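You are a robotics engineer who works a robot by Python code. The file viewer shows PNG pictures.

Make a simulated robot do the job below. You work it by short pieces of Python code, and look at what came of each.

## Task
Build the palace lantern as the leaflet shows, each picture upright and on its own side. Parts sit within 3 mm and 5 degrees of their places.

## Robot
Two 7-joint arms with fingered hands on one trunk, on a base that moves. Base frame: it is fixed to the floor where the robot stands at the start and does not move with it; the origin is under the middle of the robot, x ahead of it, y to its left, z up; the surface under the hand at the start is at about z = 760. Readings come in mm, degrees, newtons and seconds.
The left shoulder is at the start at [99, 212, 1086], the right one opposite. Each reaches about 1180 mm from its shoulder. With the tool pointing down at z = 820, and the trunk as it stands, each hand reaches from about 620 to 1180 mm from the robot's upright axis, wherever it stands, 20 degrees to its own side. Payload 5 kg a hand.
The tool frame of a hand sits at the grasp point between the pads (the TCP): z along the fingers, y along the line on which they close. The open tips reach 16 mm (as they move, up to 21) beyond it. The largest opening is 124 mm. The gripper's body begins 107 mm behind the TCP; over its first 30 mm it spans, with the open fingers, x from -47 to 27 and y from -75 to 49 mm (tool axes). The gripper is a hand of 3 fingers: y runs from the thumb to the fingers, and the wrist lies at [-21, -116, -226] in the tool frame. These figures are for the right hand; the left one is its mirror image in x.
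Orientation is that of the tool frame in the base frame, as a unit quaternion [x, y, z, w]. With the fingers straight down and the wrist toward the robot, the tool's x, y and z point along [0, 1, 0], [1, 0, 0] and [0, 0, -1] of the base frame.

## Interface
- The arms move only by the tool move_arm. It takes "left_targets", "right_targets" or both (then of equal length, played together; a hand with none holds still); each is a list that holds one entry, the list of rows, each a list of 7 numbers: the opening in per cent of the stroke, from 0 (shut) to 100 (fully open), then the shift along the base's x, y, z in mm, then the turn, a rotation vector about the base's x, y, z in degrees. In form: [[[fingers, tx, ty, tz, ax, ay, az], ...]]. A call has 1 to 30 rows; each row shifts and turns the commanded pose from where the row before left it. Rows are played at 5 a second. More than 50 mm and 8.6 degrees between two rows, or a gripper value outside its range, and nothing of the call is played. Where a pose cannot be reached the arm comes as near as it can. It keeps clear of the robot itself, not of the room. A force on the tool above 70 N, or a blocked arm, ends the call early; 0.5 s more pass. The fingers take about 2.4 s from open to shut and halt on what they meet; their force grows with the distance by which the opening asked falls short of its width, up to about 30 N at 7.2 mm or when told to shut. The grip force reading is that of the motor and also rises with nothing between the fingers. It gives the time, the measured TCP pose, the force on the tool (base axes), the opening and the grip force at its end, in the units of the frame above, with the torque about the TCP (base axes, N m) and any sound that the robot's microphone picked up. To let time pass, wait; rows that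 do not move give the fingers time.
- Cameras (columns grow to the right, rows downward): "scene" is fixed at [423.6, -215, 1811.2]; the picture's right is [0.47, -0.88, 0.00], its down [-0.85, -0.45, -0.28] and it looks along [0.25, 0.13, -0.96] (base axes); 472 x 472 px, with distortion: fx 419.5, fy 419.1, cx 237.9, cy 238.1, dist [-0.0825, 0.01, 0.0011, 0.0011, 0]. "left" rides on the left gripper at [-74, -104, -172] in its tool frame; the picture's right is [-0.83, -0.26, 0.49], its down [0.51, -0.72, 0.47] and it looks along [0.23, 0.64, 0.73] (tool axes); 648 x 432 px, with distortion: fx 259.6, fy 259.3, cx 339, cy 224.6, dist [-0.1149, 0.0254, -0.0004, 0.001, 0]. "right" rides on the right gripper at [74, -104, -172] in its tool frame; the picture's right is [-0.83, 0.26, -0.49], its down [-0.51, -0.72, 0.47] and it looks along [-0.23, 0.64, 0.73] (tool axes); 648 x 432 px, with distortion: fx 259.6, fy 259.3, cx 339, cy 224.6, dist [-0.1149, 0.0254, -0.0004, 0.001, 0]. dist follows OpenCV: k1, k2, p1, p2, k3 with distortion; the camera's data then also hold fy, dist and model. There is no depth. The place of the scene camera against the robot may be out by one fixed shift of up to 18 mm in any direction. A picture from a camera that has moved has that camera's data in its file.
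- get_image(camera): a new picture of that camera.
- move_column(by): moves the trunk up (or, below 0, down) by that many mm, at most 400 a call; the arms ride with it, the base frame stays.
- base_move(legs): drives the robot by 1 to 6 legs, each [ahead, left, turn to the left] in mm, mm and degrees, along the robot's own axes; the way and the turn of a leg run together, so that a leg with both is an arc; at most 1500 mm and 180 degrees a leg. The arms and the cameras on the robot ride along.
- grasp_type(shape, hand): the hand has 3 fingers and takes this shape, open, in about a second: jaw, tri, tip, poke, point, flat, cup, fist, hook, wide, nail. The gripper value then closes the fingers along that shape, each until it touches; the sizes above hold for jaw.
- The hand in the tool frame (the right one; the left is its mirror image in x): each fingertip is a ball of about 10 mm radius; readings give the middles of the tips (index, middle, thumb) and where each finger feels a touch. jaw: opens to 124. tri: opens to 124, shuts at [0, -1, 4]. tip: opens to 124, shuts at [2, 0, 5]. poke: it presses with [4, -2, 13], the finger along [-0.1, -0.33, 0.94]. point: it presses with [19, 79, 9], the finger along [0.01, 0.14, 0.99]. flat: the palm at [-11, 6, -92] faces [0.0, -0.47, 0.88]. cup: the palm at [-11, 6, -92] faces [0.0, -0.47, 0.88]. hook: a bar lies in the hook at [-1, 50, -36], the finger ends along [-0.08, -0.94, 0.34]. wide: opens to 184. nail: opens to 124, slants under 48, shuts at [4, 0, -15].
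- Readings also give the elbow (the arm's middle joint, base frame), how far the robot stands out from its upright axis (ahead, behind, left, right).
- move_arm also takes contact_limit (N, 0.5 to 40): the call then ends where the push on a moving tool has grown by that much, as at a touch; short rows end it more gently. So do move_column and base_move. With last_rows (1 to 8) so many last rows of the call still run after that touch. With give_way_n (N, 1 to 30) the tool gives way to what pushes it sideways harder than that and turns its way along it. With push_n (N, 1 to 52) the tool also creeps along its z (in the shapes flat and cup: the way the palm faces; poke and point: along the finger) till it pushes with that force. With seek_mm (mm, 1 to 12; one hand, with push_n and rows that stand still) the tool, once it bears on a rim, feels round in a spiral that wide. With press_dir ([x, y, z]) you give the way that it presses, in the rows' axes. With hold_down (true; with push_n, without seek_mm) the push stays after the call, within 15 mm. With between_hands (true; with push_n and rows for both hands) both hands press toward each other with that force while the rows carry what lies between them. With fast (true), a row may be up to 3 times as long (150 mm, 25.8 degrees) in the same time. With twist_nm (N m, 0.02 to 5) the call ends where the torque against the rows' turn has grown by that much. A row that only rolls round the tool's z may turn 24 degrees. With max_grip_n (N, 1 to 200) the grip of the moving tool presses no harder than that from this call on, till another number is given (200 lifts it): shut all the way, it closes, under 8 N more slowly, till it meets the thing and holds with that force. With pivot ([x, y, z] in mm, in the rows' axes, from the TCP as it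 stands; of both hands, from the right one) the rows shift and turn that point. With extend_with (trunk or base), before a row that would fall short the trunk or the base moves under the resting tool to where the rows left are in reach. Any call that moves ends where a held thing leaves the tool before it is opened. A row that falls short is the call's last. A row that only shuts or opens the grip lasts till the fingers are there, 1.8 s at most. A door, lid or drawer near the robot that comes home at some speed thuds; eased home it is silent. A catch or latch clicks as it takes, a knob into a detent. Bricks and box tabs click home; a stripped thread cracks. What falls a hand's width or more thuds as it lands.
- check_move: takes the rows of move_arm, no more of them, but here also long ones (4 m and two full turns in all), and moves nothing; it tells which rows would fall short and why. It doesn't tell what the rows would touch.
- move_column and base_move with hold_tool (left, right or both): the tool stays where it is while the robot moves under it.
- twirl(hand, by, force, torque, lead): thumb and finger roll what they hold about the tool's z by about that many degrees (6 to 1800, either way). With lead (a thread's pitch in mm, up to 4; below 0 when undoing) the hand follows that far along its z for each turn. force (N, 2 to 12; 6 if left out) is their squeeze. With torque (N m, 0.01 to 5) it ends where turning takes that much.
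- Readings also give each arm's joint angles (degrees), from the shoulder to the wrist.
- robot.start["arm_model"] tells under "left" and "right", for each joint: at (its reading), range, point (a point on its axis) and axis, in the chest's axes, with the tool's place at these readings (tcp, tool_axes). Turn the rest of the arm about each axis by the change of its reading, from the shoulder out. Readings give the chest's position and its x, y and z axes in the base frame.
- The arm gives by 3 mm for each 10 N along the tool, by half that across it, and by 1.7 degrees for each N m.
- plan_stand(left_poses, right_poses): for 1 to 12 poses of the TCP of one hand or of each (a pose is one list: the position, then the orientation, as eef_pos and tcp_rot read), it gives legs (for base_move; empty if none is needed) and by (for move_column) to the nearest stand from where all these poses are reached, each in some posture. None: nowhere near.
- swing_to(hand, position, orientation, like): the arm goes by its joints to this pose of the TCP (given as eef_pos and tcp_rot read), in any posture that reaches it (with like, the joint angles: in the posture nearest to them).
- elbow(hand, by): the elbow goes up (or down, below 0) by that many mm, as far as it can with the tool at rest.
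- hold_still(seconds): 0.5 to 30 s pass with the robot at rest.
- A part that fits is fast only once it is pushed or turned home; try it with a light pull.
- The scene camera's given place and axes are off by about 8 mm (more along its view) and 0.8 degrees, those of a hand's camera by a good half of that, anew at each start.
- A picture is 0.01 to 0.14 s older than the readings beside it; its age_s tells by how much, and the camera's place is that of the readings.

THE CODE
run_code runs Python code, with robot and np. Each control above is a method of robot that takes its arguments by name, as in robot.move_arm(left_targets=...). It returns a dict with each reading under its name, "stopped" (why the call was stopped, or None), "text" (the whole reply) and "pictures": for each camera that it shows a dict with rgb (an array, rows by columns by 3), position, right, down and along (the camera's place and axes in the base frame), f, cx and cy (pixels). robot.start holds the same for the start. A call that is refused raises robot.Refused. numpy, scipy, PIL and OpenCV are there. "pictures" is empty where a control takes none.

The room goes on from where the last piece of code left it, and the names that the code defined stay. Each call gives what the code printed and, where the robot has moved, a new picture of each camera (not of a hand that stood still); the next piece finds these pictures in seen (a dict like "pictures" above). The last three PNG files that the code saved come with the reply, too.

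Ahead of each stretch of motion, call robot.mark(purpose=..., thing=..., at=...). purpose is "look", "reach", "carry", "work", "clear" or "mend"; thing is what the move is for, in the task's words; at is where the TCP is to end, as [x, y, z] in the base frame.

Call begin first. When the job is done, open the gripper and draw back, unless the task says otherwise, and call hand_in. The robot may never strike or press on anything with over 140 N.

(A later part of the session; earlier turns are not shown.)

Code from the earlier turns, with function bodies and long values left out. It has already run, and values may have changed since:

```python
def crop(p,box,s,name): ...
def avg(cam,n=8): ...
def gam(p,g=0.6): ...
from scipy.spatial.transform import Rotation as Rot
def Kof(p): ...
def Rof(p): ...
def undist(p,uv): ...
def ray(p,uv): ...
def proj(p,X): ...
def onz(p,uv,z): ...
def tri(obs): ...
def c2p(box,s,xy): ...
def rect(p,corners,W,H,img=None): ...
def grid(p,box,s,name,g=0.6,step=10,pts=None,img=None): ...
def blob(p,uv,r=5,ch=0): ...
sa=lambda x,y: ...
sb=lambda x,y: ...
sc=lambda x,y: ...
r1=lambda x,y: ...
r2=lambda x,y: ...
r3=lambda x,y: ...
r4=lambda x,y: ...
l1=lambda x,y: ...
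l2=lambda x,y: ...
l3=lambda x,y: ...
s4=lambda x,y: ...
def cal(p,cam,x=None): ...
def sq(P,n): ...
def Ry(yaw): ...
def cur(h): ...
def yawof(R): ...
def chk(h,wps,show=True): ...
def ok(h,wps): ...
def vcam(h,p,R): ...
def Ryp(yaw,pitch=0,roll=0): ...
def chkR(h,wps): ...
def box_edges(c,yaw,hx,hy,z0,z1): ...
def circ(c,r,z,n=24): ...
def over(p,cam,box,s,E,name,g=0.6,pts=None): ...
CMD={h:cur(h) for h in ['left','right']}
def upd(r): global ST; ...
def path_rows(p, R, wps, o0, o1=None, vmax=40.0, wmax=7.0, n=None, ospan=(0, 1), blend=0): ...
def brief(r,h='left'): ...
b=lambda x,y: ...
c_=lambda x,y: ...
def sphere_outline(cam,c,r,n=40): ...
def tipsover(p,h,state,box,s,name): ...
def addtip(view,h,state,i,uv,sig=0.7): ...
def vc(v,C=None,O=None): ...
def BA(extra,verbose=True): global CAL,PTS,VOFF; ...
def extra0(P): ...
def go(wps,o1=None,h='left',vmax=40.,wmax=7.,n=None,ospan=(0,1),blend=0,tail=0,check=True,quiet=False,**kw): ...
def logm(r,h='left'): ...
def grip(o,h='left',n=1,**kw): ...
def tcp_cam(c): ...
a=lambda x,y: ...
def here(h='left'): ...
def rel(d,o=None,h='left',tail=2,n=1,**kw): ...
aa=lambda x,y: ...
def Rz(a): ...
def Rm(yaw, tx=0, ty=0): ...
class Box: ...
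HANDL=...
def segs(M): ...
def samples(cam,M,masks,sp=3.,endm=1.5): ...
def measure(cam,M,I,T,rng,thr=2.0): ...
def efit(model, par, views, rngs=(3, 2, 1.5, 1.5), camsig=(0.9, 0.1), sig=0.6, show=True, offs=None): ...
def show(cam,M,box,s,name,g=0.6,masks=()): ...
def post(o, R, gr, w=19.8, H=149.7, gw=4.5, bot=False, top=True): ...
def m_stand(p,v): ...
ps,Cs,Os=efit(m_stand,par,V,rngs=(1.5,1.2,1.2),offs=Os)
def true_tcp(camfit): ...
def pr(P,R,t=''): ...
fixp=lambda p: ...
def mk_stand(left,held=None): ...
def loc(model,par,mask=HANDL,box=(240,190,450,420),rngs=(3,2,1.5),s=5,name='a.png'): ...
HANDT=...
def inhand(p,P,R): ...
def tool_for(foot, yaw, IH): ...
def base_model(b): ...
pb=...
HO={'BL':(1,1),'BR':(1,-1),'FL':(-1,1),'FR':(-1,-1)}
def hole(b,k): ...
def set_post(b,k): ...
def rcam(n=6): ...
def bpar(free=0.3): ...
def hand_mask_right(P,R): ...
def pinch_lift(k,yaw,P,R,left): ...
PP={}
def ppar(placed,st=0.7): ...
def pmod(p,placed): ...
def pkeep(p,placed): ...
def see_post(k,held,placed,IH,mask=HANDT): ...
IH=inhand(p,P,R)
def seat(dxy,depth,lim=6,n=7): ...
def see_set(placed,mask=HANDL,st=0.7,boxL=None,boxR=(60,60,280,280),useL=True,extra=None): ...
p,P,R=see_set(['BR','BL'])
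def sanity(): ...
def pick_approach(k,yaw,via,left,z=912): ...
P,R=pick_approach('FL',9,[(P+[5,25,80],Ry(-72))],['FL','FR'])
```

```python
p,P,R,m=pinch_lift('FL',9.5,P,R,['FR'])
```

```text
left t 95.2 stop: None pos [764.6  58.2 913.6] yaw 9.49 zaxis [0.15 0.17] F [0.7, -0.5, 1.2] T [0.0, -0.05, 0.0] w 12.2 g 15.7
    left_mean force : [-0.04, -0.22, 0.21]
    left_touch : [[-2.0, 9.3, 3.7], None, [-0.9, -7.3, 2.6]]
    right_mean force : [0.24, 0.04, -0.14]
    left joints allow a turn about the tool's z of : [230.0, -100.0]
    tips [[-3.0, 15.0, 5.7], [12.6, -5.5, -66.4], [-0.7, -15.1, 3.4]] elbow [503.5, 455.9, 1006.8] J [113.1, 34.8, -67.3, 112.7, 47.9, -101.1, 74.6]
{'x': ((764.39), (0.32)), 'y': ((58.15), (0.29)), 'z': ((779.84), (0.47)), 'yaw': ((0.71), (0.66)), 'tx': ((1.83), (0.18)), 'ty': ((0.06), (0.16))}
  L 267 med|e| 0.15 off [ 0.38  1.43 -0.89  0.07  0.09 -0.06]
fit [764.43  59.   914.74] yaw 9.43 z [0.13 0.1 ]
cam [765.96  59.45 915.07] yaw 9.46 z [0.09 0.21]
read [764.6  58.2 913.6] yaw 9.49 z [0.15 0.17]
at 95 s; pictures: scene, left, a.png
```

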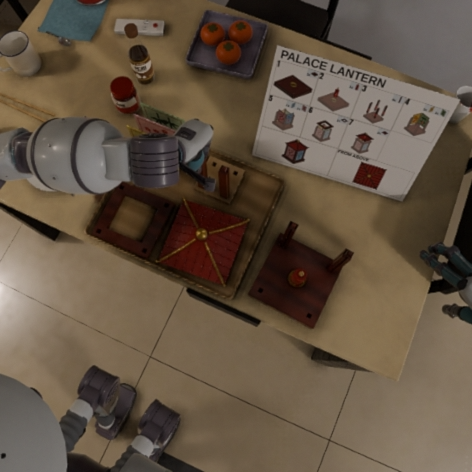

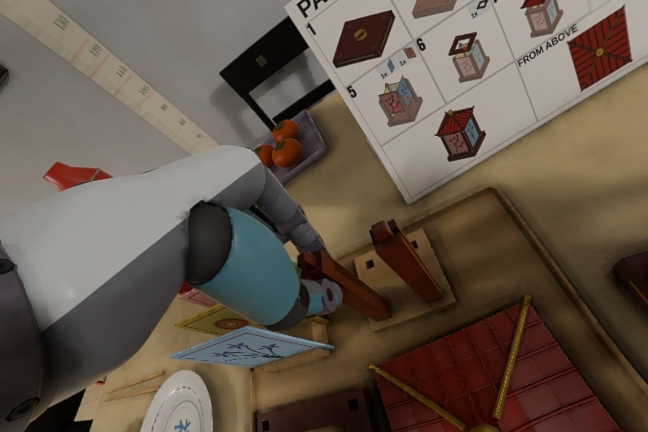

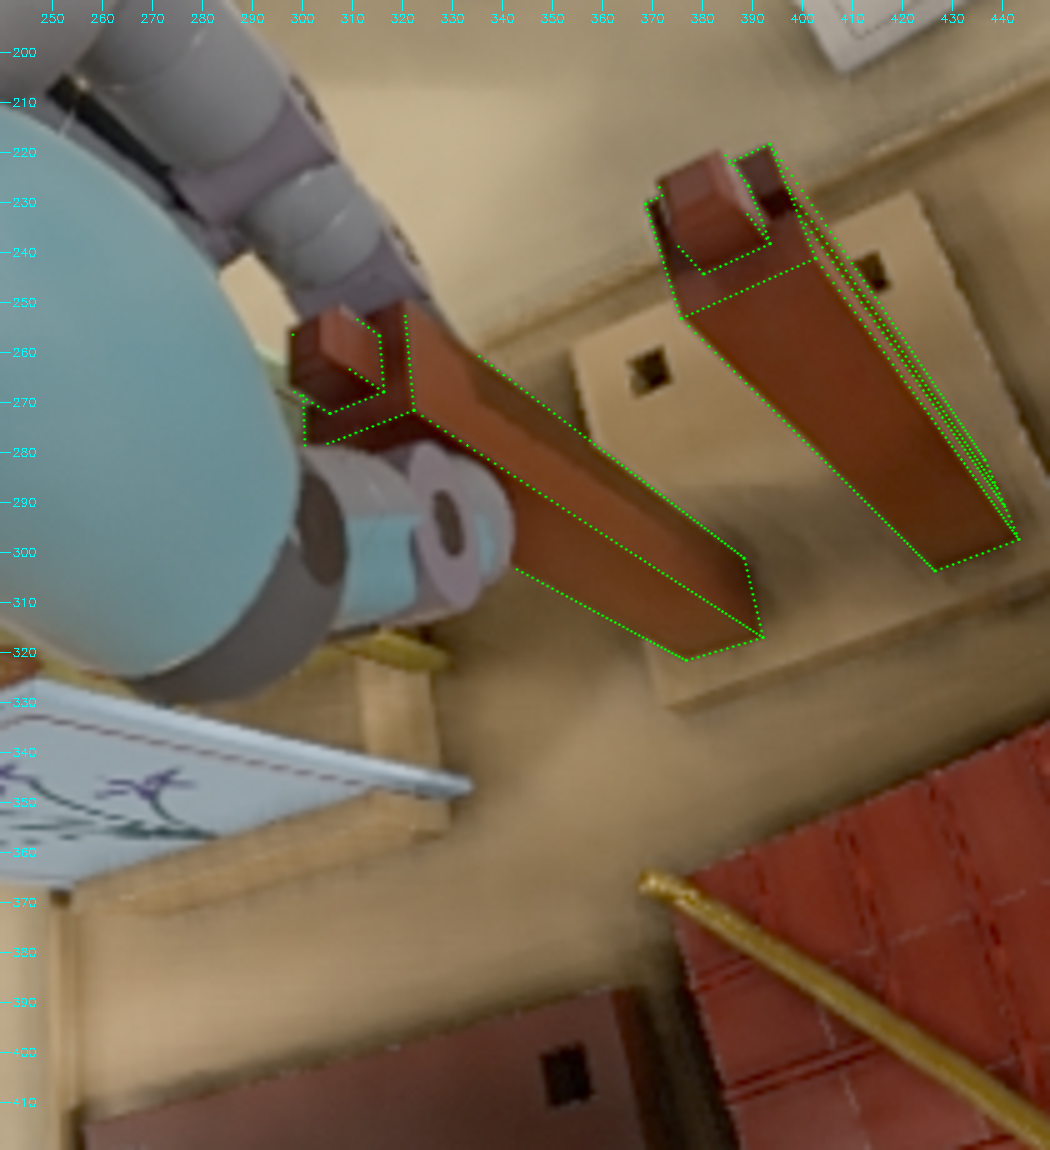

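```python
def draw_out(p,P,R,m,dyaw):
    CMD['left']=(P,R); ax=Rm(p['yaw'],p['tx'],p['ty'])[:,2]; IH=inhand(p,P,R); R2=Rot.from_euler('z',dyaw,degrees=True)*R
    r=go([(P+2*ax,R2),(P+22*ax,R2)],vmax=5,wmax=3.5,contact_limit=6)
    assert r['stopped'] is None
    P2,R2=here(); f=P2+R2.apply(IH[0]); Q=R2.as_matrix()@IH[1]
    p,P,R,L,Cm=loc(m,{'x':(f[0],2),'y':(f[1],2),'z':(f[2],1.),'yaw':(np.degrees(np.arctan2(Q[1,0],Q[0,0])),4),'tx':(p['tx'],2),'ty':(p['ty'],2)},mask=HANDT,rngs=(4,3,2,1.5),name='b.png')
    I2=inhand(p,P,R); print(IH[0],I2[0]); assert np.linalg.norm(I2[0]-IH[0])<8
    return p,P,R,I2
robot.mark(purpose='carry',thing='post',at=[585.3,-327.4,925])
p,P,R,IH=draw_out(p,P,R,m,2.5)
CMD['left']=(P,R)
Pt,Rt=tool_for(hole(pb,'FR')+[1.5,0,21],-0.25,IH); pr(Pt,Rt)
r=go([(P+[-8,0,55],R),((705,10,1040),R),((600,-290,1040),Rt),(Pt+[0,0,35],Rt),(Pt,Rt)],blend=0.7,vmax=38,tail=2)
p,P,R,d=see_post('FR','FL',['BR','BL'],IH)
```

```text
left t 96.9 stop: None pos [763.6  59.3 934.8] yaw 11.86 zaxis [0.23 0.11] F [-0.7, 0.4, -0.9] T [0.02, -0.01, 0.0] w 12.1 g 16.2
    left_touch : [[-2.2, 8.9, 4.0], None, [-1.2, -6.7, 3.1]]
    left joints allow a turn about the tool's z of : [240.0, -100.0]
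    tips [[-3.0, 15.0, 5.7], [12.7, -4.3, -70.1], [-0.7, -15.1, 3.4]] elbow [510.5, 452.9, 1018.0] J [115.0, 34.1, -66.8, 112.2, 49.0, -103.7, 76.5]
    cmd [765.14  59.02 936.73] mount [ -72.95 -101.65 -173.32]
{'x': ((763.15), (0.44)), 'y': ((59.37), (0.38)), 'z': ((800.21), (0.84)), 'yaw': ((2.65), (0.6)), 'tx': ((2.67), (0.2)), 'ty': ((-0.17), (0.18))}
  L 250 med|e| 0.16 off [-0.15  1.27 -0.92  0.03  0.05 -0.03]
fit [764.61  59.16 935.7 ] yaw 11.89 z [0.3  0.01]
cam [766.09  59.1  935.64] yaw 11.90 z [0.28 0.07]
read [763.6  59.3 934.8] yaw 11.86 z [0.23 0.11]
[ -1.02  -0.52 134.89] [  0.62  -2.08 135.48]
 [ 581.99 -326.97  946.68] yaw 9.01 z [ 2.95 -0.31]
left t 101.1 stop: None pos [ 581.1 -328.1  945. ] yaw 8.93 zaxis [ 2.84 -0.02] F [0.3, 1.0, -0.1] T [0.03, 0.02, 0.0] w 12.9 g 15.8
    left_mean force : [-0.04, -0.07, -0.52]
    left_touch : [[-2.6, 8.9, 3.7], None, [-2.0, -6.8, 3.1]]
    right_mean force : [0.06, 0.17, -0.24]
    left joints allow a turn about the tool's z of : [250.0, -70.0]
    tips [[-3.0, 15.0, 5.7], [12.3, -3.5, -70.9], [-0.7, -15.1, 3.4]] elbow [548.9, 104.6, 1215.6] J [142.1, -8.7, -92.8, 99.9, 68.8, -99.8, 115.6]
    cmd [ 581.99 -326.97  946.68] mount [ -73.82 -102.78 -171.75]
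{'bx': ((650.56), (0.22)), 'by': ((-263.0), (0.23)), 'byaw': ((-0.22), (0.08)), 'xBR': ((715.68), (0.25)), 'yBR': ((-328.26), (0.26)), 'yawBR': ((0.11), (0.45)), 'txBR': ((0.2), (0.13)), 'tyBR': ((0.04), (0.14)), 'xBL': ((715.82), (0.26)), 'yBL': ((-198.07), (0.34)), 'yawBL': ((-1.58), (0.75)), 'txBL': ((0.16), (0.2)), 'tyBL': ((0.03), (0.55)), 'x': ((585.58), (0.24)), 'y': ((-331.8), (0.34)), 'z': ((811.47), (0.39)), 'yaw': ((0.23), (0.34)), 'tx': ((-0.44), (0.1)), 'ty': ((0.14), (0.14))}
  L 372 med|e| 0.15 off [-0.54  1.13 -0.6  -0.04  0.03 -0.02]
  R 633 med|e| 0.23 off [ 0.11  0.16 -0.02 -0.01 -0.03  0.07]
fit [ 581.43 -329.03  944.29] yaw 8.98 z [ 2.88 -0.16]
read [ 581.1 -328.1  945. ] yaw 8.93 z [ 2.84 -0.02]
tip - hole [ 0.27 -4.2   7.2 ] yaw err 0.4531267254442355
at 101 s; pictures: scene, left, b.png, a.png
```

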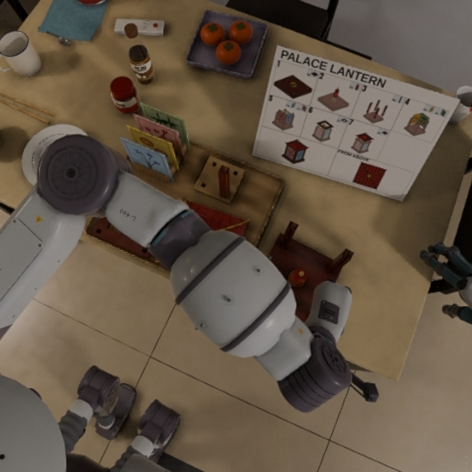

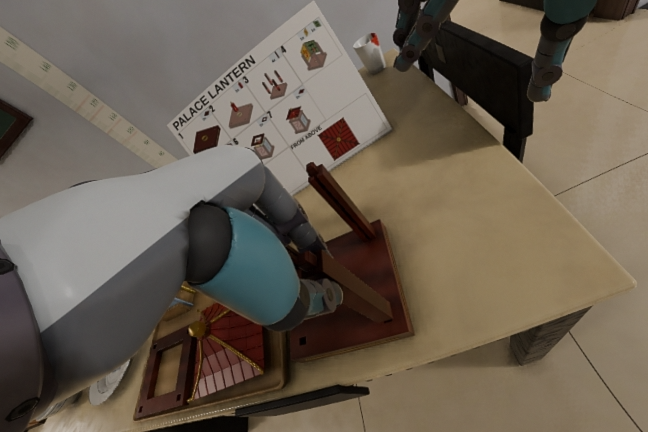

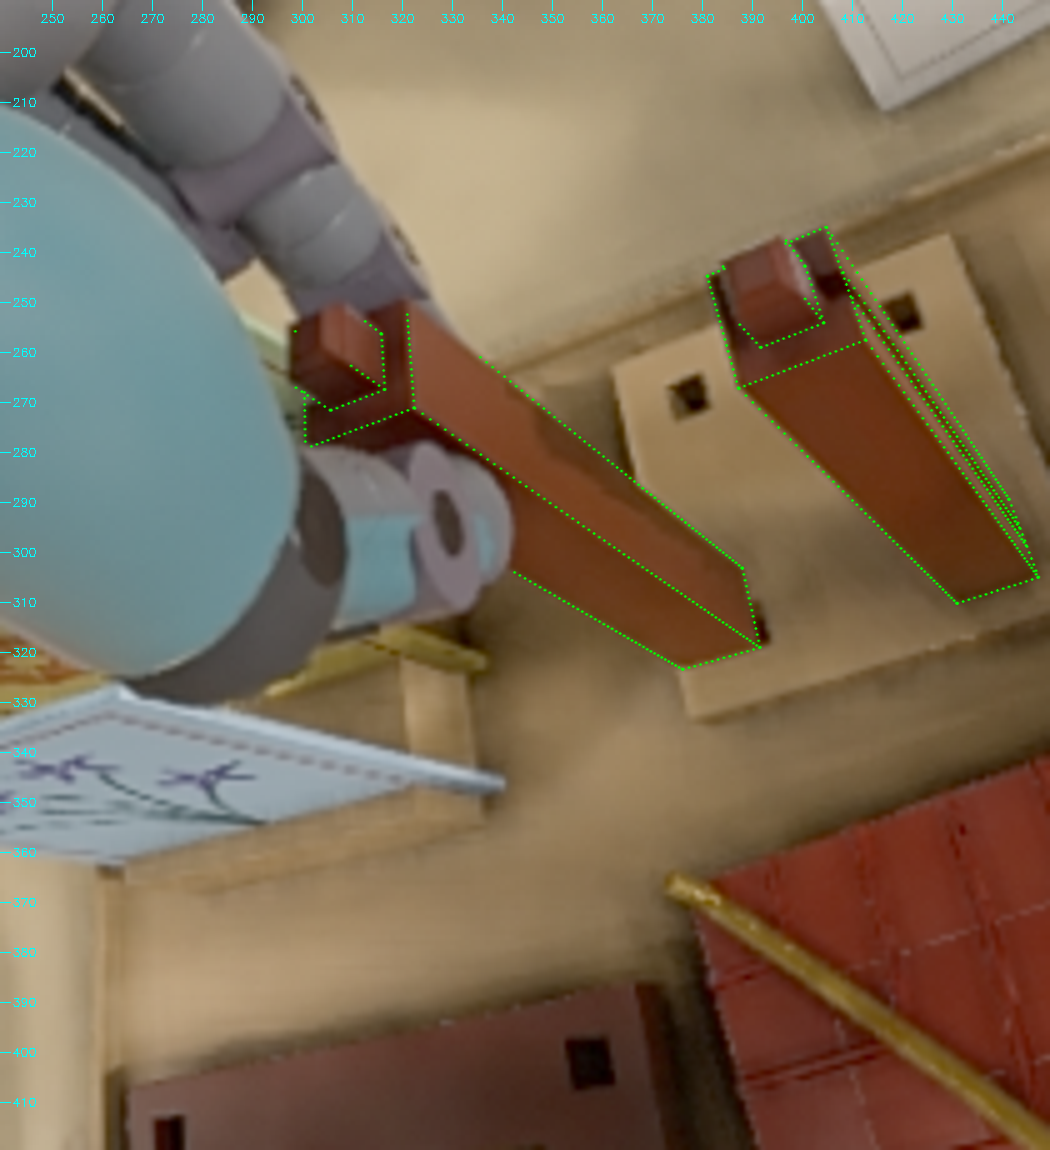

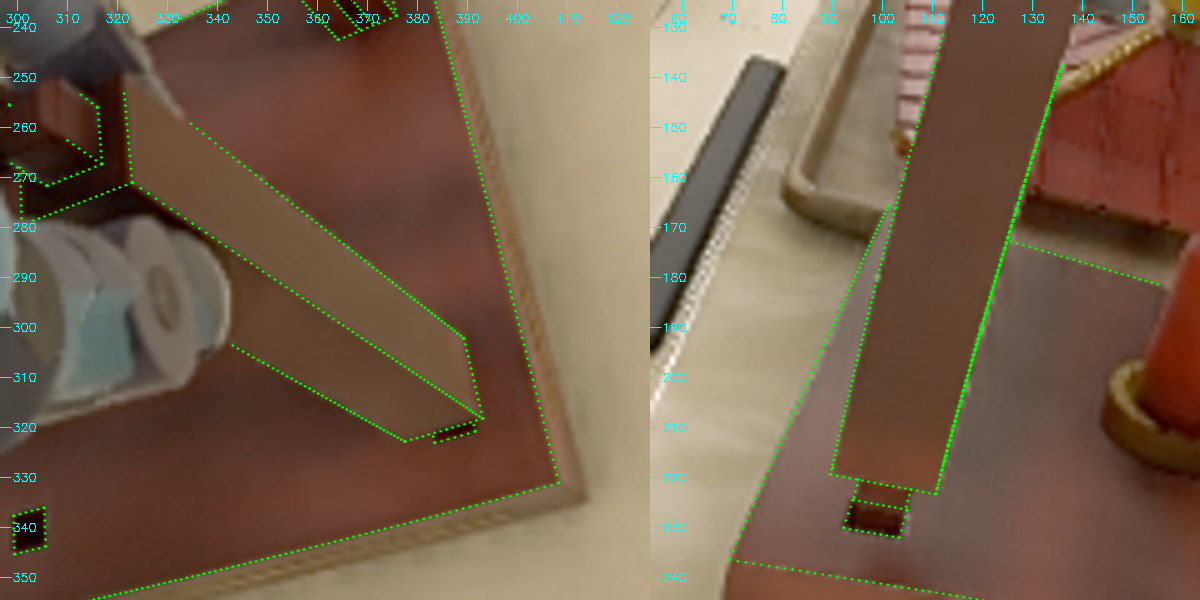

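```python
def line_up(k,held,placed,p,P,R,yaw,gain=0.8):
    IH=inhand(p,P,R); Pt,Rt=tool_for(hole(p,k)+[0,0,16.5],yaw,IH); CMD['left']=(P,R)
    Pt[:2]=P[:2]+gain*(Pt[:2]-P[:2])
    go([(Pt,Rt)],n=3,tail=1,quiet=True)
    return see_post(k,held,placed,IH)
p,P,R,d=line_up('FR','FL',['BR','BL'],p,P,R,-0.22,0.9)
if np.abs(d[:2]).max()<1.6 and d[2]>0.3:
    robot.mark(purpose='work',thing='post',at=(P-[0,0,16]).tolist())
    r=seat(-d[:2]*0.9,d[2]+14+2.8)
    p,P,R,d=see_post('FR','FL',['BR','BL'],inhand(p,P,R))
```

```text
{'bx': ((650.61), (0.22)), 'by': ((-262.98), (0.23)), 'byaw': ((-0.21), (0.08)), 'xBR': ((715.7), (0.25)), 'yBR': ((-328.25), (0.26)), 'yawBR': ((0.16), (0.44)), 'txBR': ((0.21), (0.14)), 'tyBR': ((0.1), (0.14)), 'xBL': ((715.83), (0.26)), 'yBL': ((-198.07), (0.34)), 'yawBL': ((-2.25), (0.73)), 'txBL': ((0.37), (0.2)), 'tyBL': ((0.51), (0.57)), 'x': ((585.96), (0.25)), 'y': ((-327.31), (0.35)), 'z': ((807.75), (0.38)), 'yaw': ((-0.0), (0.36)), 'tx': ((-0.09), (0.11)), 'ty': ((0.31), (0.14))}
  L 376 med|e| 0.13 off [-0.44  0.89 -0.43 -0.06  0.03 -0.02]
  R 630 med|e| 0.25 off [-0.08 -0.    0.19 -0.02 -0.02  0.06]
fit [ 582.34 -324.29  940.83] yaw 8.98 z [ 2.51 -0.4 ]
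read [ 583.4 -324.4  941.1] yaw 8.86 z [ 2.39 -0.38]
tip - hole [0.49 0.25 3.47] yaw err 0.20273381548451397
left t 104.6 stop: stopped in row 10 (left hand): the force on the tool changed by as much as was asked; the commanded pose now lies on the row's line, as far along as the tool got pos [ 582.6 -322.4  924.5] yaw 8.86 zaxis [ 2.39 -0.38] F [0.0, -0.6, -0.1] T [-0.01, -0.02, 0.02] w 13.1 g 15.9
    left_touch : [[-3.0, 8.9, 4.1], None, [-1.9, -7.3, 3.3]]
    left joints allow a turn about the tool's z of : [260.0, -70.0]
    stopped in row 10 (left hand) : the force on the tool changed by as much as was asked; the commanded pose now lies on the row's line, as far along as the tool got
    tips [[-2.9, 14.2, 4.9], [12.3, -3.5, -70.9], [-0.9, -15.1, 3.1]] elbow [555.7, 109.4, 1201.1] J [140.3, -8.0, -93.9, 101.0, 67.3, -99.2, 116.4]
{'bx': ((650.59), (0.22)), 'by': ((-262.9), (0.23)), 'byaw': ((-0.25), (0.08)), 'xBR': ((715.71), (0.25)), 'yBR': ((-328.18), (0.26)), 'yawBR': ((0.08), (0.43)), 'txBR': ((0.2), (0.14)), 'tyBR': ((0.09), (0.14)), 'xBL': ((715.86), (0.26)), 'yBL': ((-198.09), (0.33)), 'yawBL': ((-2.23), (0.71)), 'txBL': ((0.41), (0.2)), 'tyBL': ((0.89), (0.55)), 'x': ((585.81), (0.25)), 'y': ((-327.32), (0.35)), 'z': ((790.91), (0.41)), 'yaw': ((-0.07), (0.34)), 'tx': ((0.01), (0.11)), 'ty': ((0.78), (0.14))}
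  L 388 med|e| 0.13 off [ 0.34  0.68 -0.07 -0.02  0.07 -0.03]
  R 618 med|e| 0.20 off [-0.06  0.08  0.07 -0.01 -0.02  0.06]
fit [ 582.14 -322.95  924.03] yaw 8.94 z [ 2.52 -0.39]
read [ 582.6 -322.4  924.5] yaw 8.86 z [ 2.39 -0.38]
tip - hole [  0.38  -0.01 -13.36] yaw err 0.17625199433549454
at 105 s; pictures: scene, left, a.png
```

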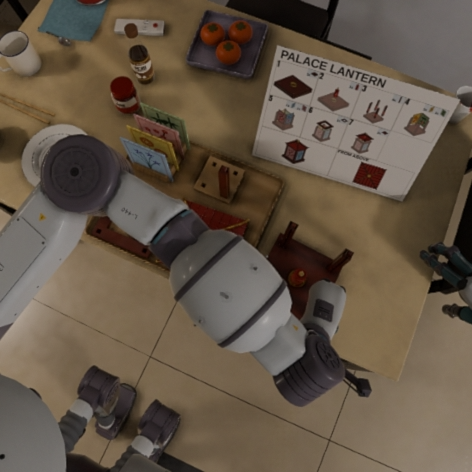

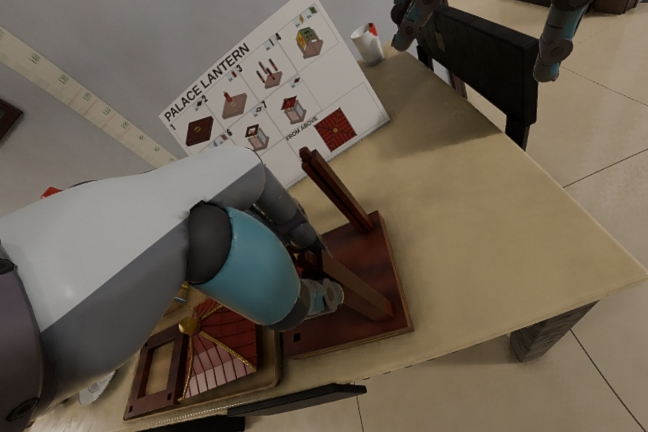

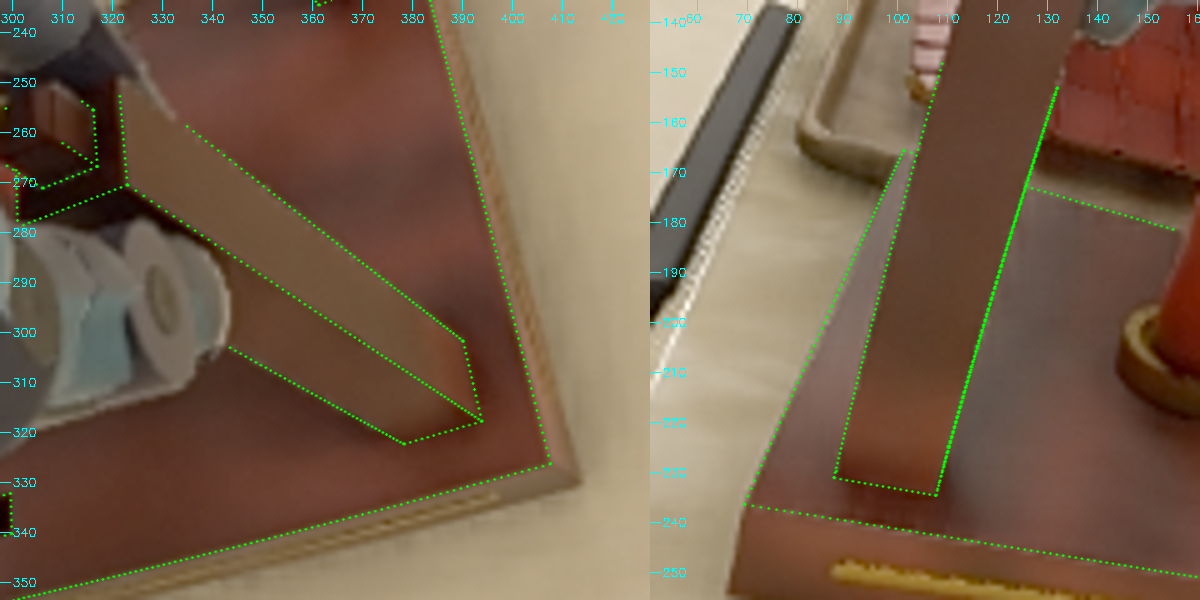

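```python
robot.mark(purpose='clear',thing='post',at=[582,-323,985])
PP['FR']={a:p[a] for a in ['x','y','tx','ty','yaw']}; PP['BL']=dict(x=715.74,y=-198.07,yaw=0.05,tx=0,ty=0)
r=grip(28,n=2)
p,P,R=see_set(['BR','BL','FR'])
assert abs(p['yawFR'])<3.5
CMD['left']=(P,R)
r=go([(P+[-1,0,56],R)],vmax=22,quiet=True); print(sanity())
P,R=pick_approach('FR',-80,[(P+[12,30,80],Ry(0))],['FR'])
```

```text
left t 106.2 stop: None pos [ 582.5 -322.5  924.3] yaw 8.86 zaxis [ 2.39 -0.38] F [0.2, 0.5, -1.2] T [0.0, 0.0, 0.0] w 37.3 g 0.0
    left_mean force : [0.08, -0.24, 0.54]
    right_mean force : [-0.11, -0.1, -0.22]
    left joints allow a turn about the tool's z of : [260.0, -70.0]
    tips [[-1.7, 27.3, 5.0], [12.3, -3.9, -58.2], [-0.6, -29.1, 2.8]] elbow [555.7, 109.4, 1201.1] J [140.3, -8.0, -93.9, 101.0, 67.3, -99.2, 116.4]
{'bx': ((650.6), (0.2)), 'by': ((-262.91), (0.21)), 'byaw': ((-0.24), (0.09)), 'xBR': ((715.77), (0.24)), 'yBR': ((-328.16), (0.25)), 'yawBR': ((0.13), (0.42)), 'txBR': ((0.23), (0.14)), 'tyBR': ((0.11), (0.14)), 'xBL': ((715.78), (0.25)), 'yBL': ((-198.06), (0.33)), 'yawBL': ((-1.51), (0.76)), 'txBL': ((0.32), (0.21)), 'tyBL': ((0.44), (0.57)), 'xFR': ((585.71), (0.2)), 'yFR': ((-327.3), (0.25)), 'yawFR': ((-0.13), (0.34)), 'txFR': ((0.16), (0.1)), 'tyFR': ((-0.08), (0.16))}
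  R 620 med|e| 0.21 off [ 0.13  0.04  0.24 -0.02 -0.04  0.05]
  L 326 med|e| 0.13 off [ 0.3   0.84 -0.27  0.01  0.05 -0.03]
fit [ 581.92 -323.04  923.93] yaw 8.94 z [ 2.56 -0.36]
[ 1.65 -0.32 -0.5 ]
[-1.02  0.89 -1.66]
left t 114.1 stop: None pos [769.3  -5.5 913.1] yaw -80.24 zaxis [-0.35  0.08] F [0.0, 0.5, 0.1] T [-0.03, -0.02, -0.05] w 37.7 g 0.2
    left joints allow a turn about the tool's z of : [150.0, -190.0]
    tips [[-1.7, 27.3, 5.0], [11.2, -4.0, -56.3], [-0.6, -29.1, 2.8]] elbow [509.9, 461.1, 1067.9] J [122.3, 35.5, -78.5, 93.6, 102.4, -65.6, -24.6]
    cmd [769.68  -3.79 912.  ] mount [ -71.99 -105.68 -172.22]
{}
  L 80 med|e| 0.18 off [-0.42 -0.16  0.01  0.08 -0.02 -0.01]
fit [769.92  -3.99 913.26] yaw -80.18 z [-0.29  0.04]
cam [769.64  -3.52 912.85] yaw -80.15 z [-0.29  0.13]
read [769.3  -5.5 913.1] yaw -80.24 z [-0.35  0.08]
post in tool [-1.2  -0.54  0.01]
at 114 s; pictures: scene, left, b.png, a.png
```

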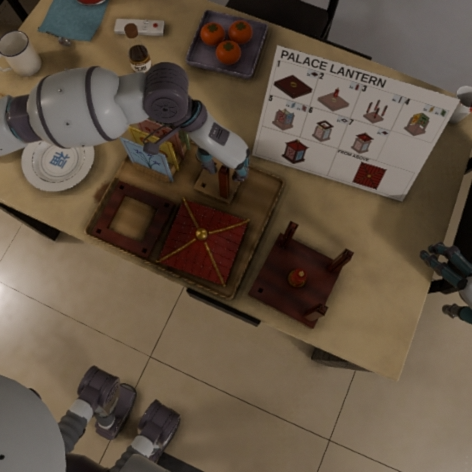

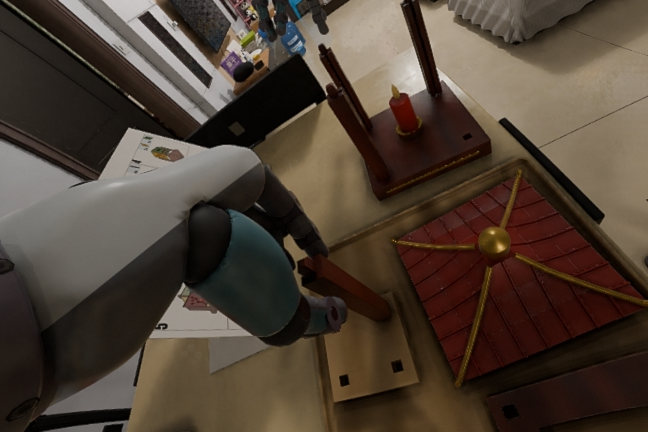

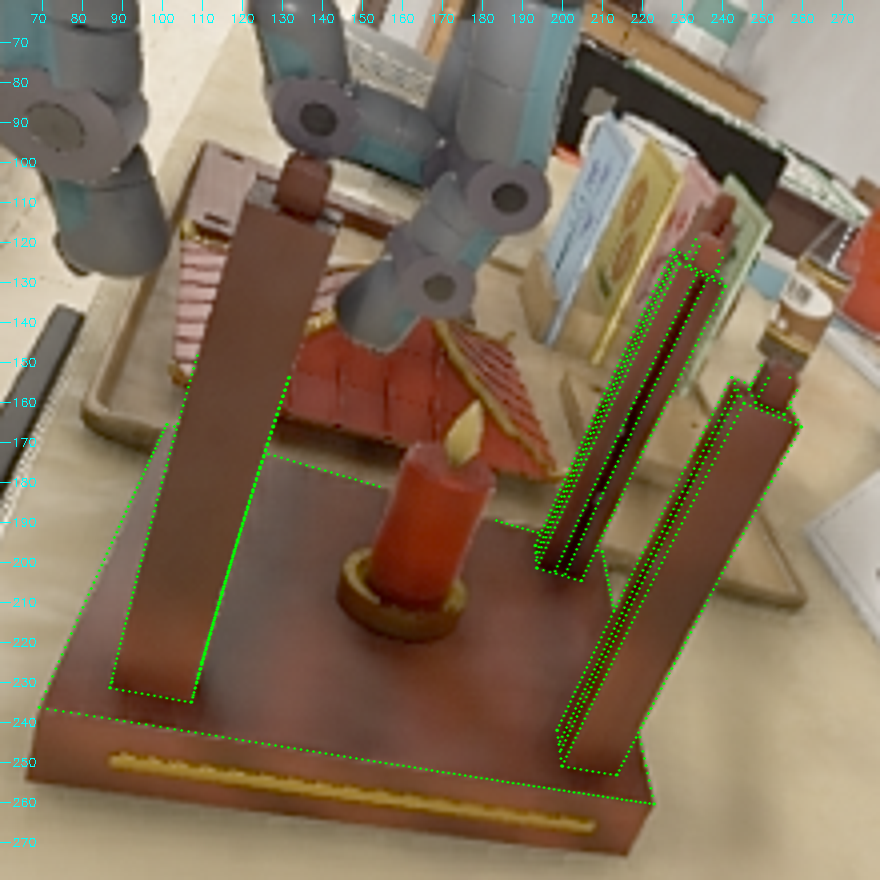

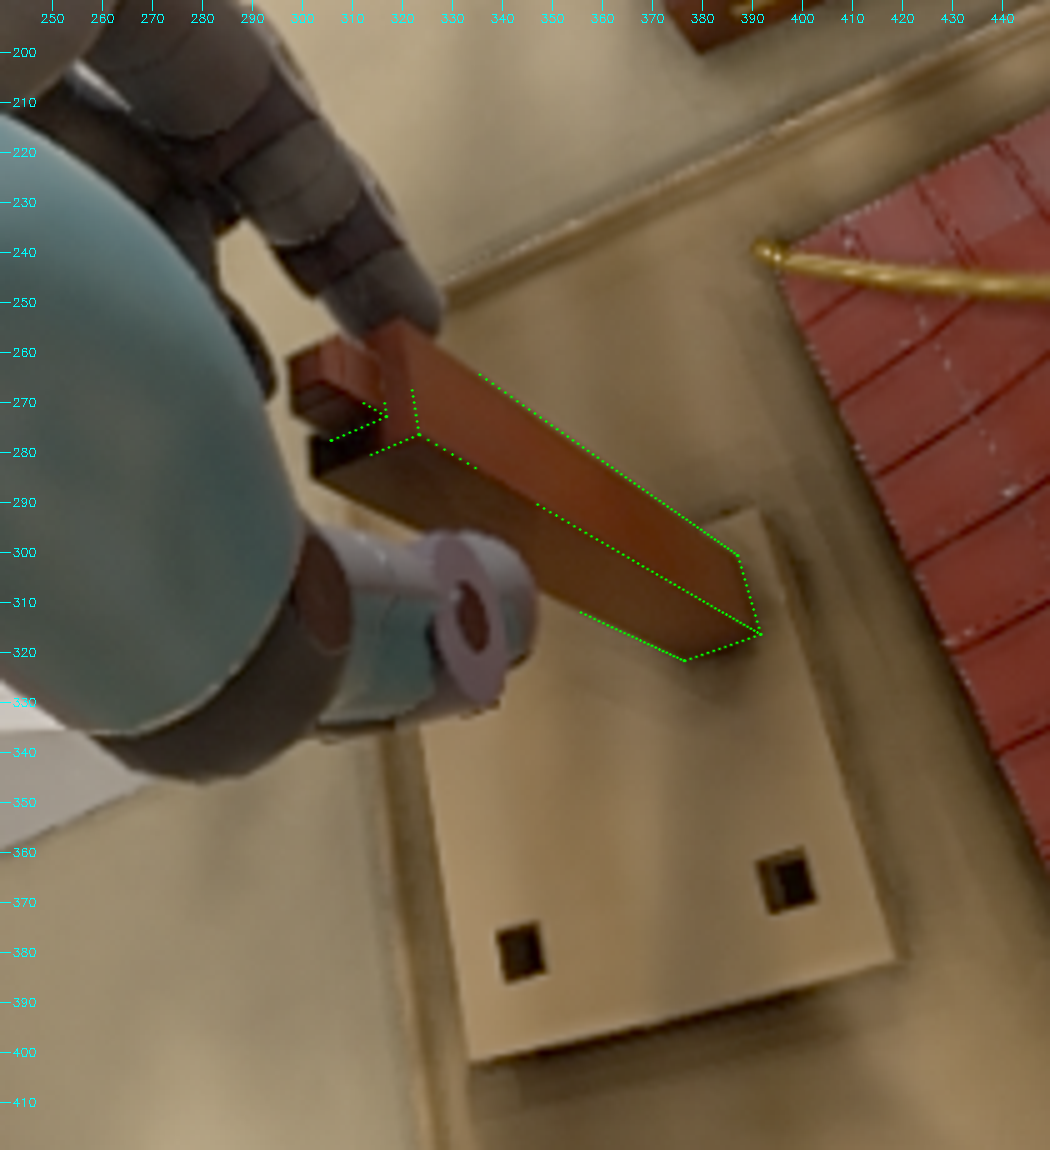

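```python
LROOF=avg('left',6)
r=grip(0,n=2,max_grip_n=16)
m=mk_stand([],'FR')
p,P,R,L,Cm=loc(m,{'x':(ps['xFR'],.5),'y':(ps['yFR'],.5),'z':(780,.5),'yaw':(2,4),'tx':(0,2),'ty':(0,2)},mask=HANDT,name='c.png')
robot.mark(purpose='carry',thing='post',at=[585.9,-197.6,924])
p,P,R,IH=draw_out(p,P,R,m,float(np.clip(3.6-p['yaw'],0,6)))
CMD['left']=(P,R)
Pt,Rt=tool_for(hole(pb,'FL')+[0.7,0,21],-0.25,IH); pr(Pt,Rt)
r=go([(P+[-10,-10,65],R),(Pt+[8,8,55],Rt),(Pt+[0,0,30],Rt),(Pt,Rt)],blend=0.7,vmax=35,tail=2)
p,P,R,d=see_post('FL','FR',['BR','BL','FR'],IH)
```

```text
left t 116.2 stop: None pos [769.3  -5.4 913.3] yaw -80.24 zaxis [-0.24  0.09] F [0.3, 0.6, -0.1] T [0.04, 0.02, 0.02] w 18.0 g 16.1
    left_mean force : [-0.04, -0.04, 0.15]
    left_touch : [[-2.9, 7.7, 3.7], None, [-2.0, -6.9, 2.6]]
    right_mean force : [-0.08, 0.12, -0.06]
    left joints allow a turn about the tool's z of : [150.0, -190.0]
    tips [[-3.1, 14.0, 4.0], [11.5, -5.0, -65.7], [-0.1, -14.9, 2.3]] elbow [509.9, 461.1, 1067.9] J [122.3, 35.6, -78.5, 93.6, 102.4, -65.6, -24.6]
{'x': ((768.55), (0.47)), 'y': ((-3.55), (0.47)), 'z': ((779.81), (0.48)), 'yaw': ((1.26), (0.68)), 'tx': ((0.12), (0.21)), 'ty': ((-1.88), (0.23))}
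  L 102 med|e| 0.11 off [-0.72 -0.58 -0.16  0.05 -0.06  0.01]
fit [770.11  -4.01 913.84] yaw -80.16 z [-0.22  0.05]
cam [769.63  -3.39 912.93] yaw -80.15 z [-0.26  0.1 ]
read [769.3  -5.4 913.3] yaw -80.24 z [-0.24  0.09]
left t 118.1 stop: None pos [769.8  -4.6 935.3] yaw -77.71 zaxis [-0.23 -0.02] F [-0.1, 0.8, -1.0] T [0.0, 0.0, -0.01] w 17.9 g 16.3
    left_touch : [[-2.5, 8.0, 2.6], None, [-1.4, -7.9, 3.0]]
    left joints allow a turn about the tool's z of : [150.0, -190.0]
    tips [[-3.1, 14.0, 4.0], [12.0, -4.2, -70.6], [-0.1, -14.9, 2.3]] elbow [507.0, 461.0, 1078.5] J [123.6, 35.6, -77.8, 94.0, 101.8, -66.3, -21.3]
    cmd [770.15  -4.73 935.83] mount [ -71.23 -105.2  -172.07]
{'x': ((768.94), (1.09)), 'y': ((-2.82), (1.08)), 'z': ((800.44), (0.86)), 'yaw': ((3.51), (0.68)), 'tx': ((0.27), (0.24)), 'ty': ((-2.05), (0.24))}
  L 102 med|e| 0.12 off [-0.08 -0.17 -0.22  0.01 -0.   -0.  ]
fit [770.3   -3.26 935.06] yaw -77.77 z [-0.27 -0.  ]
cam [770.36  -3.21 934.75] yaw -77.77 z [-0.27  0.  ]
read [769.8  -4.6 935.3] yaw -77.71 z [-0.23 -0.02]
[ -0.97  -0.52 134.03] [ -0.62  -0.6  134.62]
 [ 587.72 -193.34  945.82] yaw -81.53 z [-0.14 -2.05]
left t 121.4 stop: None pos [ 589.  -195.   943.5] yaw -81.51 zaxis [ 0.27 -2.05] F [0.1, -0.3, 0.1] T [-0.02, -0.01, 0.01] w 14.6 g 15.4
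    left_mean force : [0.23, 0.04, -0.84]
    left_touch : [[-2.7, 8.9, 4.3], None, [-2.6, -6.7, 3.0]]
    right_mean force : [0.03, 0.37, 0.04]
    left joints allow a turn about the tool's z of : [180.0, -160.0]
    tips [[-2.6, 15.4, 4.8], [11.9, -2.5, -70.5], [-1.7, -15.0, 3.2]] elbow [550.9, 365.0, 1109.1] J [127.6, 23.2, -82.3, 112.3, 88.8, -58.4, 9.3]
    cmd [ 587.72 -193.34  945.82] mount [ -72.93 -104.12 -172.12]
{'bx': ((650.64), (0.19)), 'by': ((-262.84), (0.22)), 'byaw': ((-0.24), (0.09)), 'xBR': ((715.69), (0.24)), 'yBR': ((-328.1), (0.33)), 'yawBR': ((-0.37), (0.62)), 'txBR': ((0.14), (0.18)), 'tyBR': ((0.29), (0.4)), 'xBL': ((715.71), (0.24)), 'yBL': ((-198.05), (0.25)), 'yawBL': ((-1.44), (0.58)), 'txBL': ((-0.08), (0.14)), 'tyBL': ((-0.11), (0.15)), 'xFR': ((585.78), (0.2)), 'yFR': ((-327.39), (0.29)), 'yawFR': ((-0.4), (0.32)), 'txFR': ((-0.01), (0.08)), 'tyFR': ((0.02), (0.2)), 'x': ((586.57), (0.29)), 'y': ((-199.01), (0.4)), 'z': ((809.53), (0.71)), 'yaw': ((3.88), (0.5)), 'tx': ((-0.62), (0.15)), 'ty': ((-0.17), (0.19))}
  L 436 med|e| 0.11 off [ 0.23 -0.08  0.59  0.08  0.04 -0.  ]
  R 724 med|e| 0.24 off [-0.56  0.36  0.2   0.05  0.02  0.02]
fit [ 587.96 -195.71  942.61] yaw -81.47 z [ 0.13 -2.17]
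read [ 589.  -195.   943.5] yaw -81.51 z [ 0.27 -2.05]
tip - hole [ 0.7  -1.28  5.26] yaw err 4.122654714010324
at 121 s; pictures: scene, left, c.png, b.png, a.png
```

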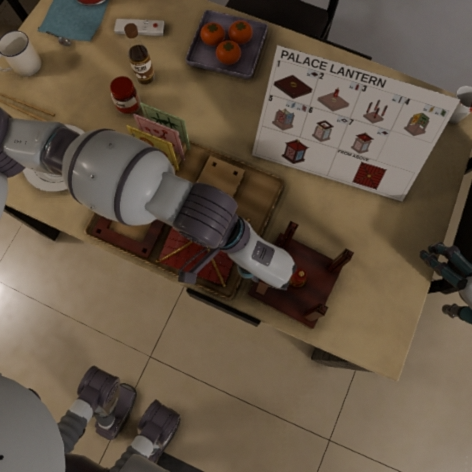

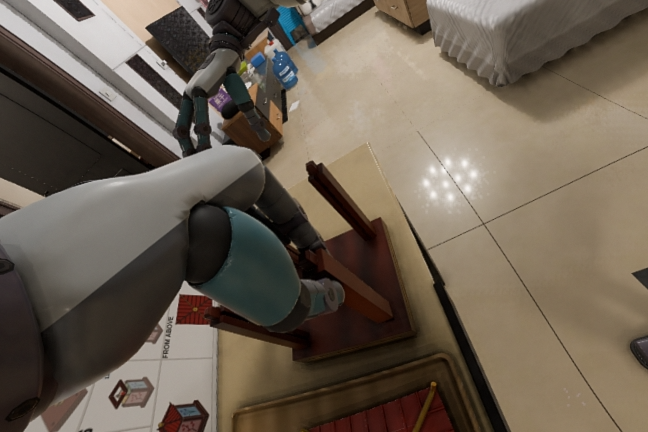

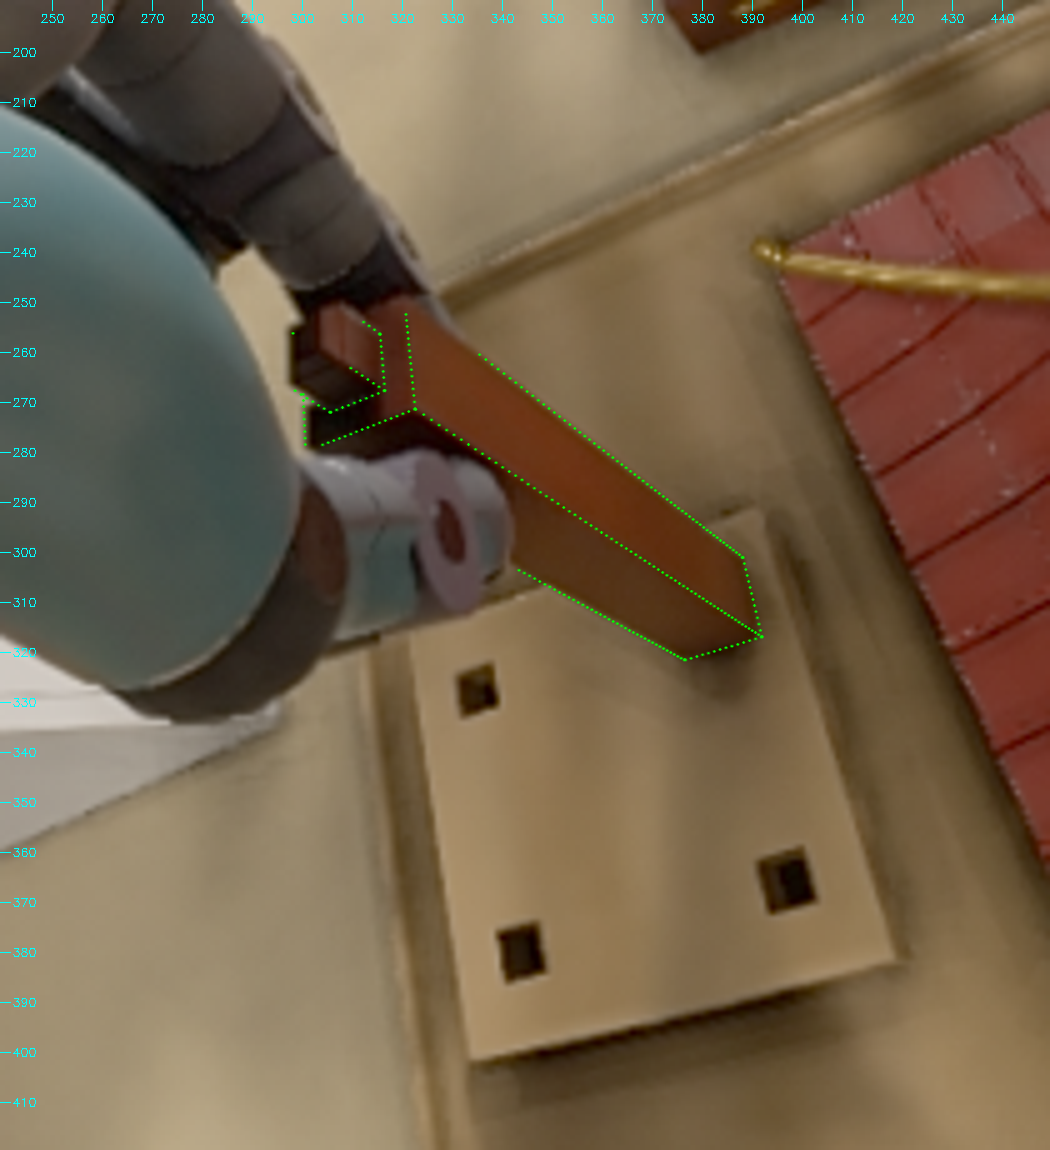

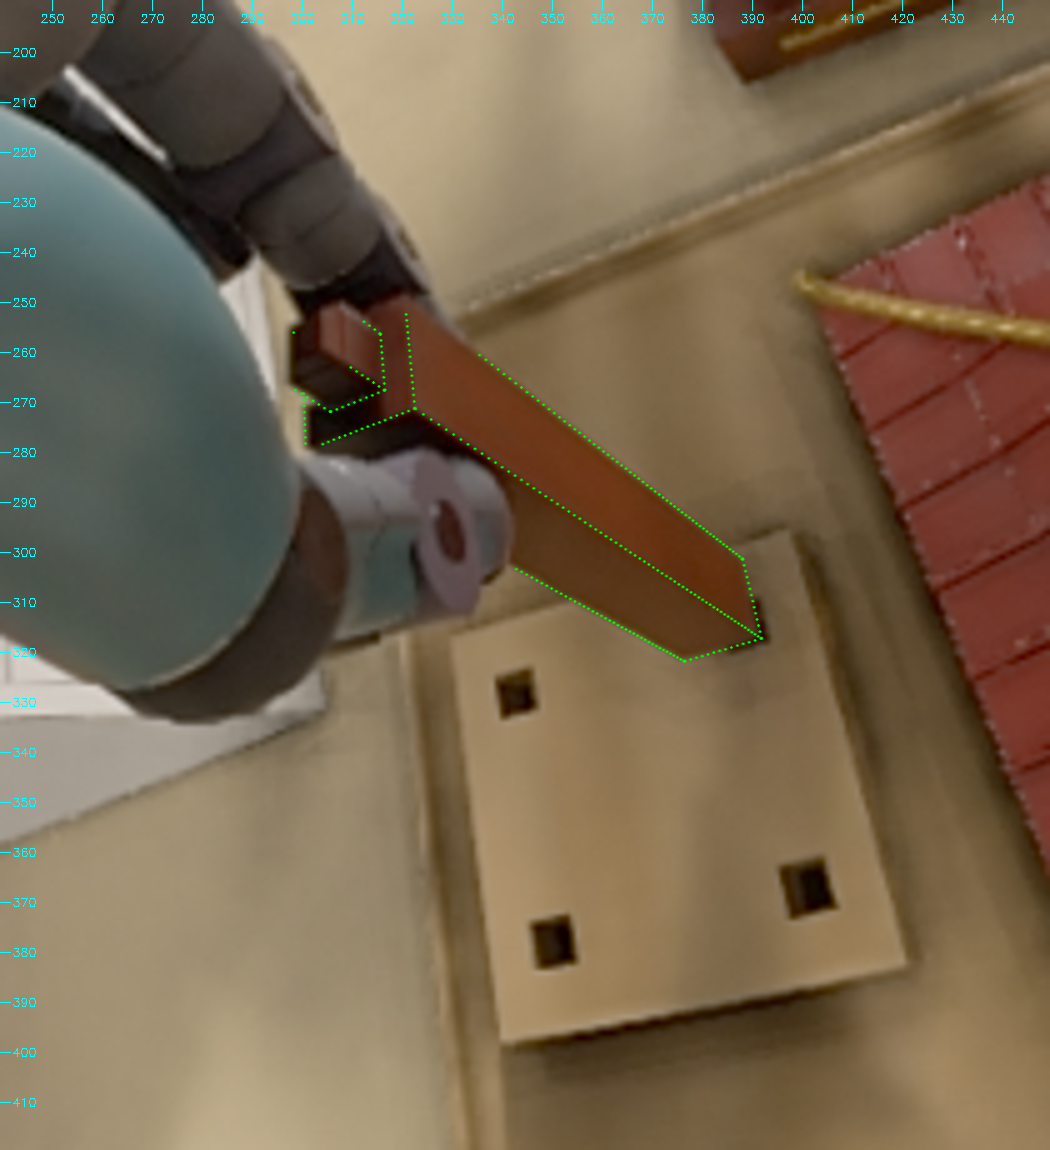

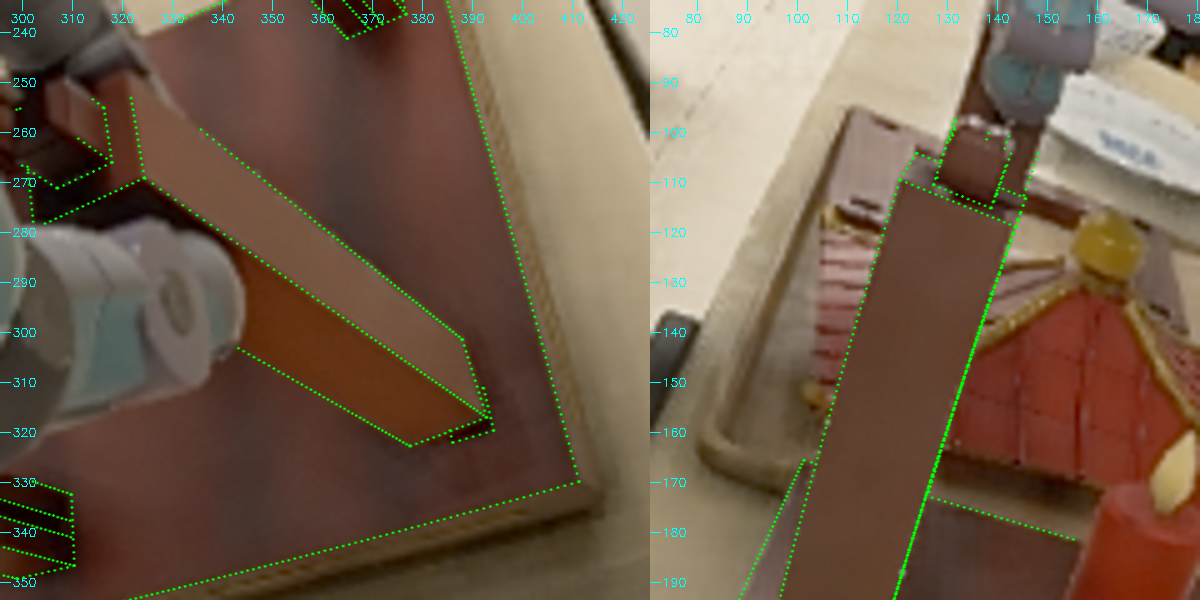

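```python
p,P,R,d=line_up('FL','FR',['BR','BL','FR'],p,P,R,-0.22,0.9)
ye=(p['yaw']-p['byaw']+45)%90-45
if np.abs(d[:2]).max()<1.6 and d[2]>0.3 and abs(ye)<2:
    robot.mark(purpose='work',thing='post',at=(P-[0,0,16]).tolist())
    r=seat(-d[:2]*0.9,d[2]+14+2.8)
    p,P,R,d=see_post('FL','FR',['BR','BL','FR'],inhand(p,P,R))
```

```text
{'bx': ((650.52), (0.19)), 'by': ((-262.79), (0.22)), 'byaw': ((-0.25), (0.09)), 'xBR': ((715.66), (0.24)), 'yBR': ((-328.06), (0.33)), 'yawBR': ((-0.42), (0.63)), 'txBR': ((0.18), (0.17)), 'tyBR': ((0.37), (0.38)), 'xBL': ((715.73), (0.24)), 'yBL': ((-198.08), (0.25)), 'yawBL': ((-1.61), (0.46)), 'txBL': ((-0.05), (0.13)), 'tyBL': ((-0.09), (0.13)), 'xFR': ((585.82), (0.2)), 'yFR': ((-327.5), (0.3)), 'yawFR': ((-0.11), (0.32)), 'txFR': ((-0.1), (0.08)), 'tyFR': ((0.13), (0.21)), 'x': ((585.23), (0.32)), 'y': ((-194.66), (0.44)), 'z': ((808.6), (0.72)), 'yaw': ((-0.34), (0.51)), 'tx': ((-0.05), (0.15)), 'ty': ((-0.81), (0.2))}
  L 456 med|e| 0.11 off [-0.44 -0.32 -0.14  0.08 -0.02 -0.02]
  R 707 med|e| 0.23 off [-0.49  0.33  0.01  0.04  0.02  0.02]
fit [ 588.25 -193.13  941.62] yaw -85.50 z [-0.69 -2.04]
read [ 589.2 -192.9  942.1] yaw -85.63 z [-0.73 -1.98]
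tip - hole [-0.69  3.16  4.33] yaw err -0.0938261100098643
at 123 s; pictures: scene, left, a.png
```

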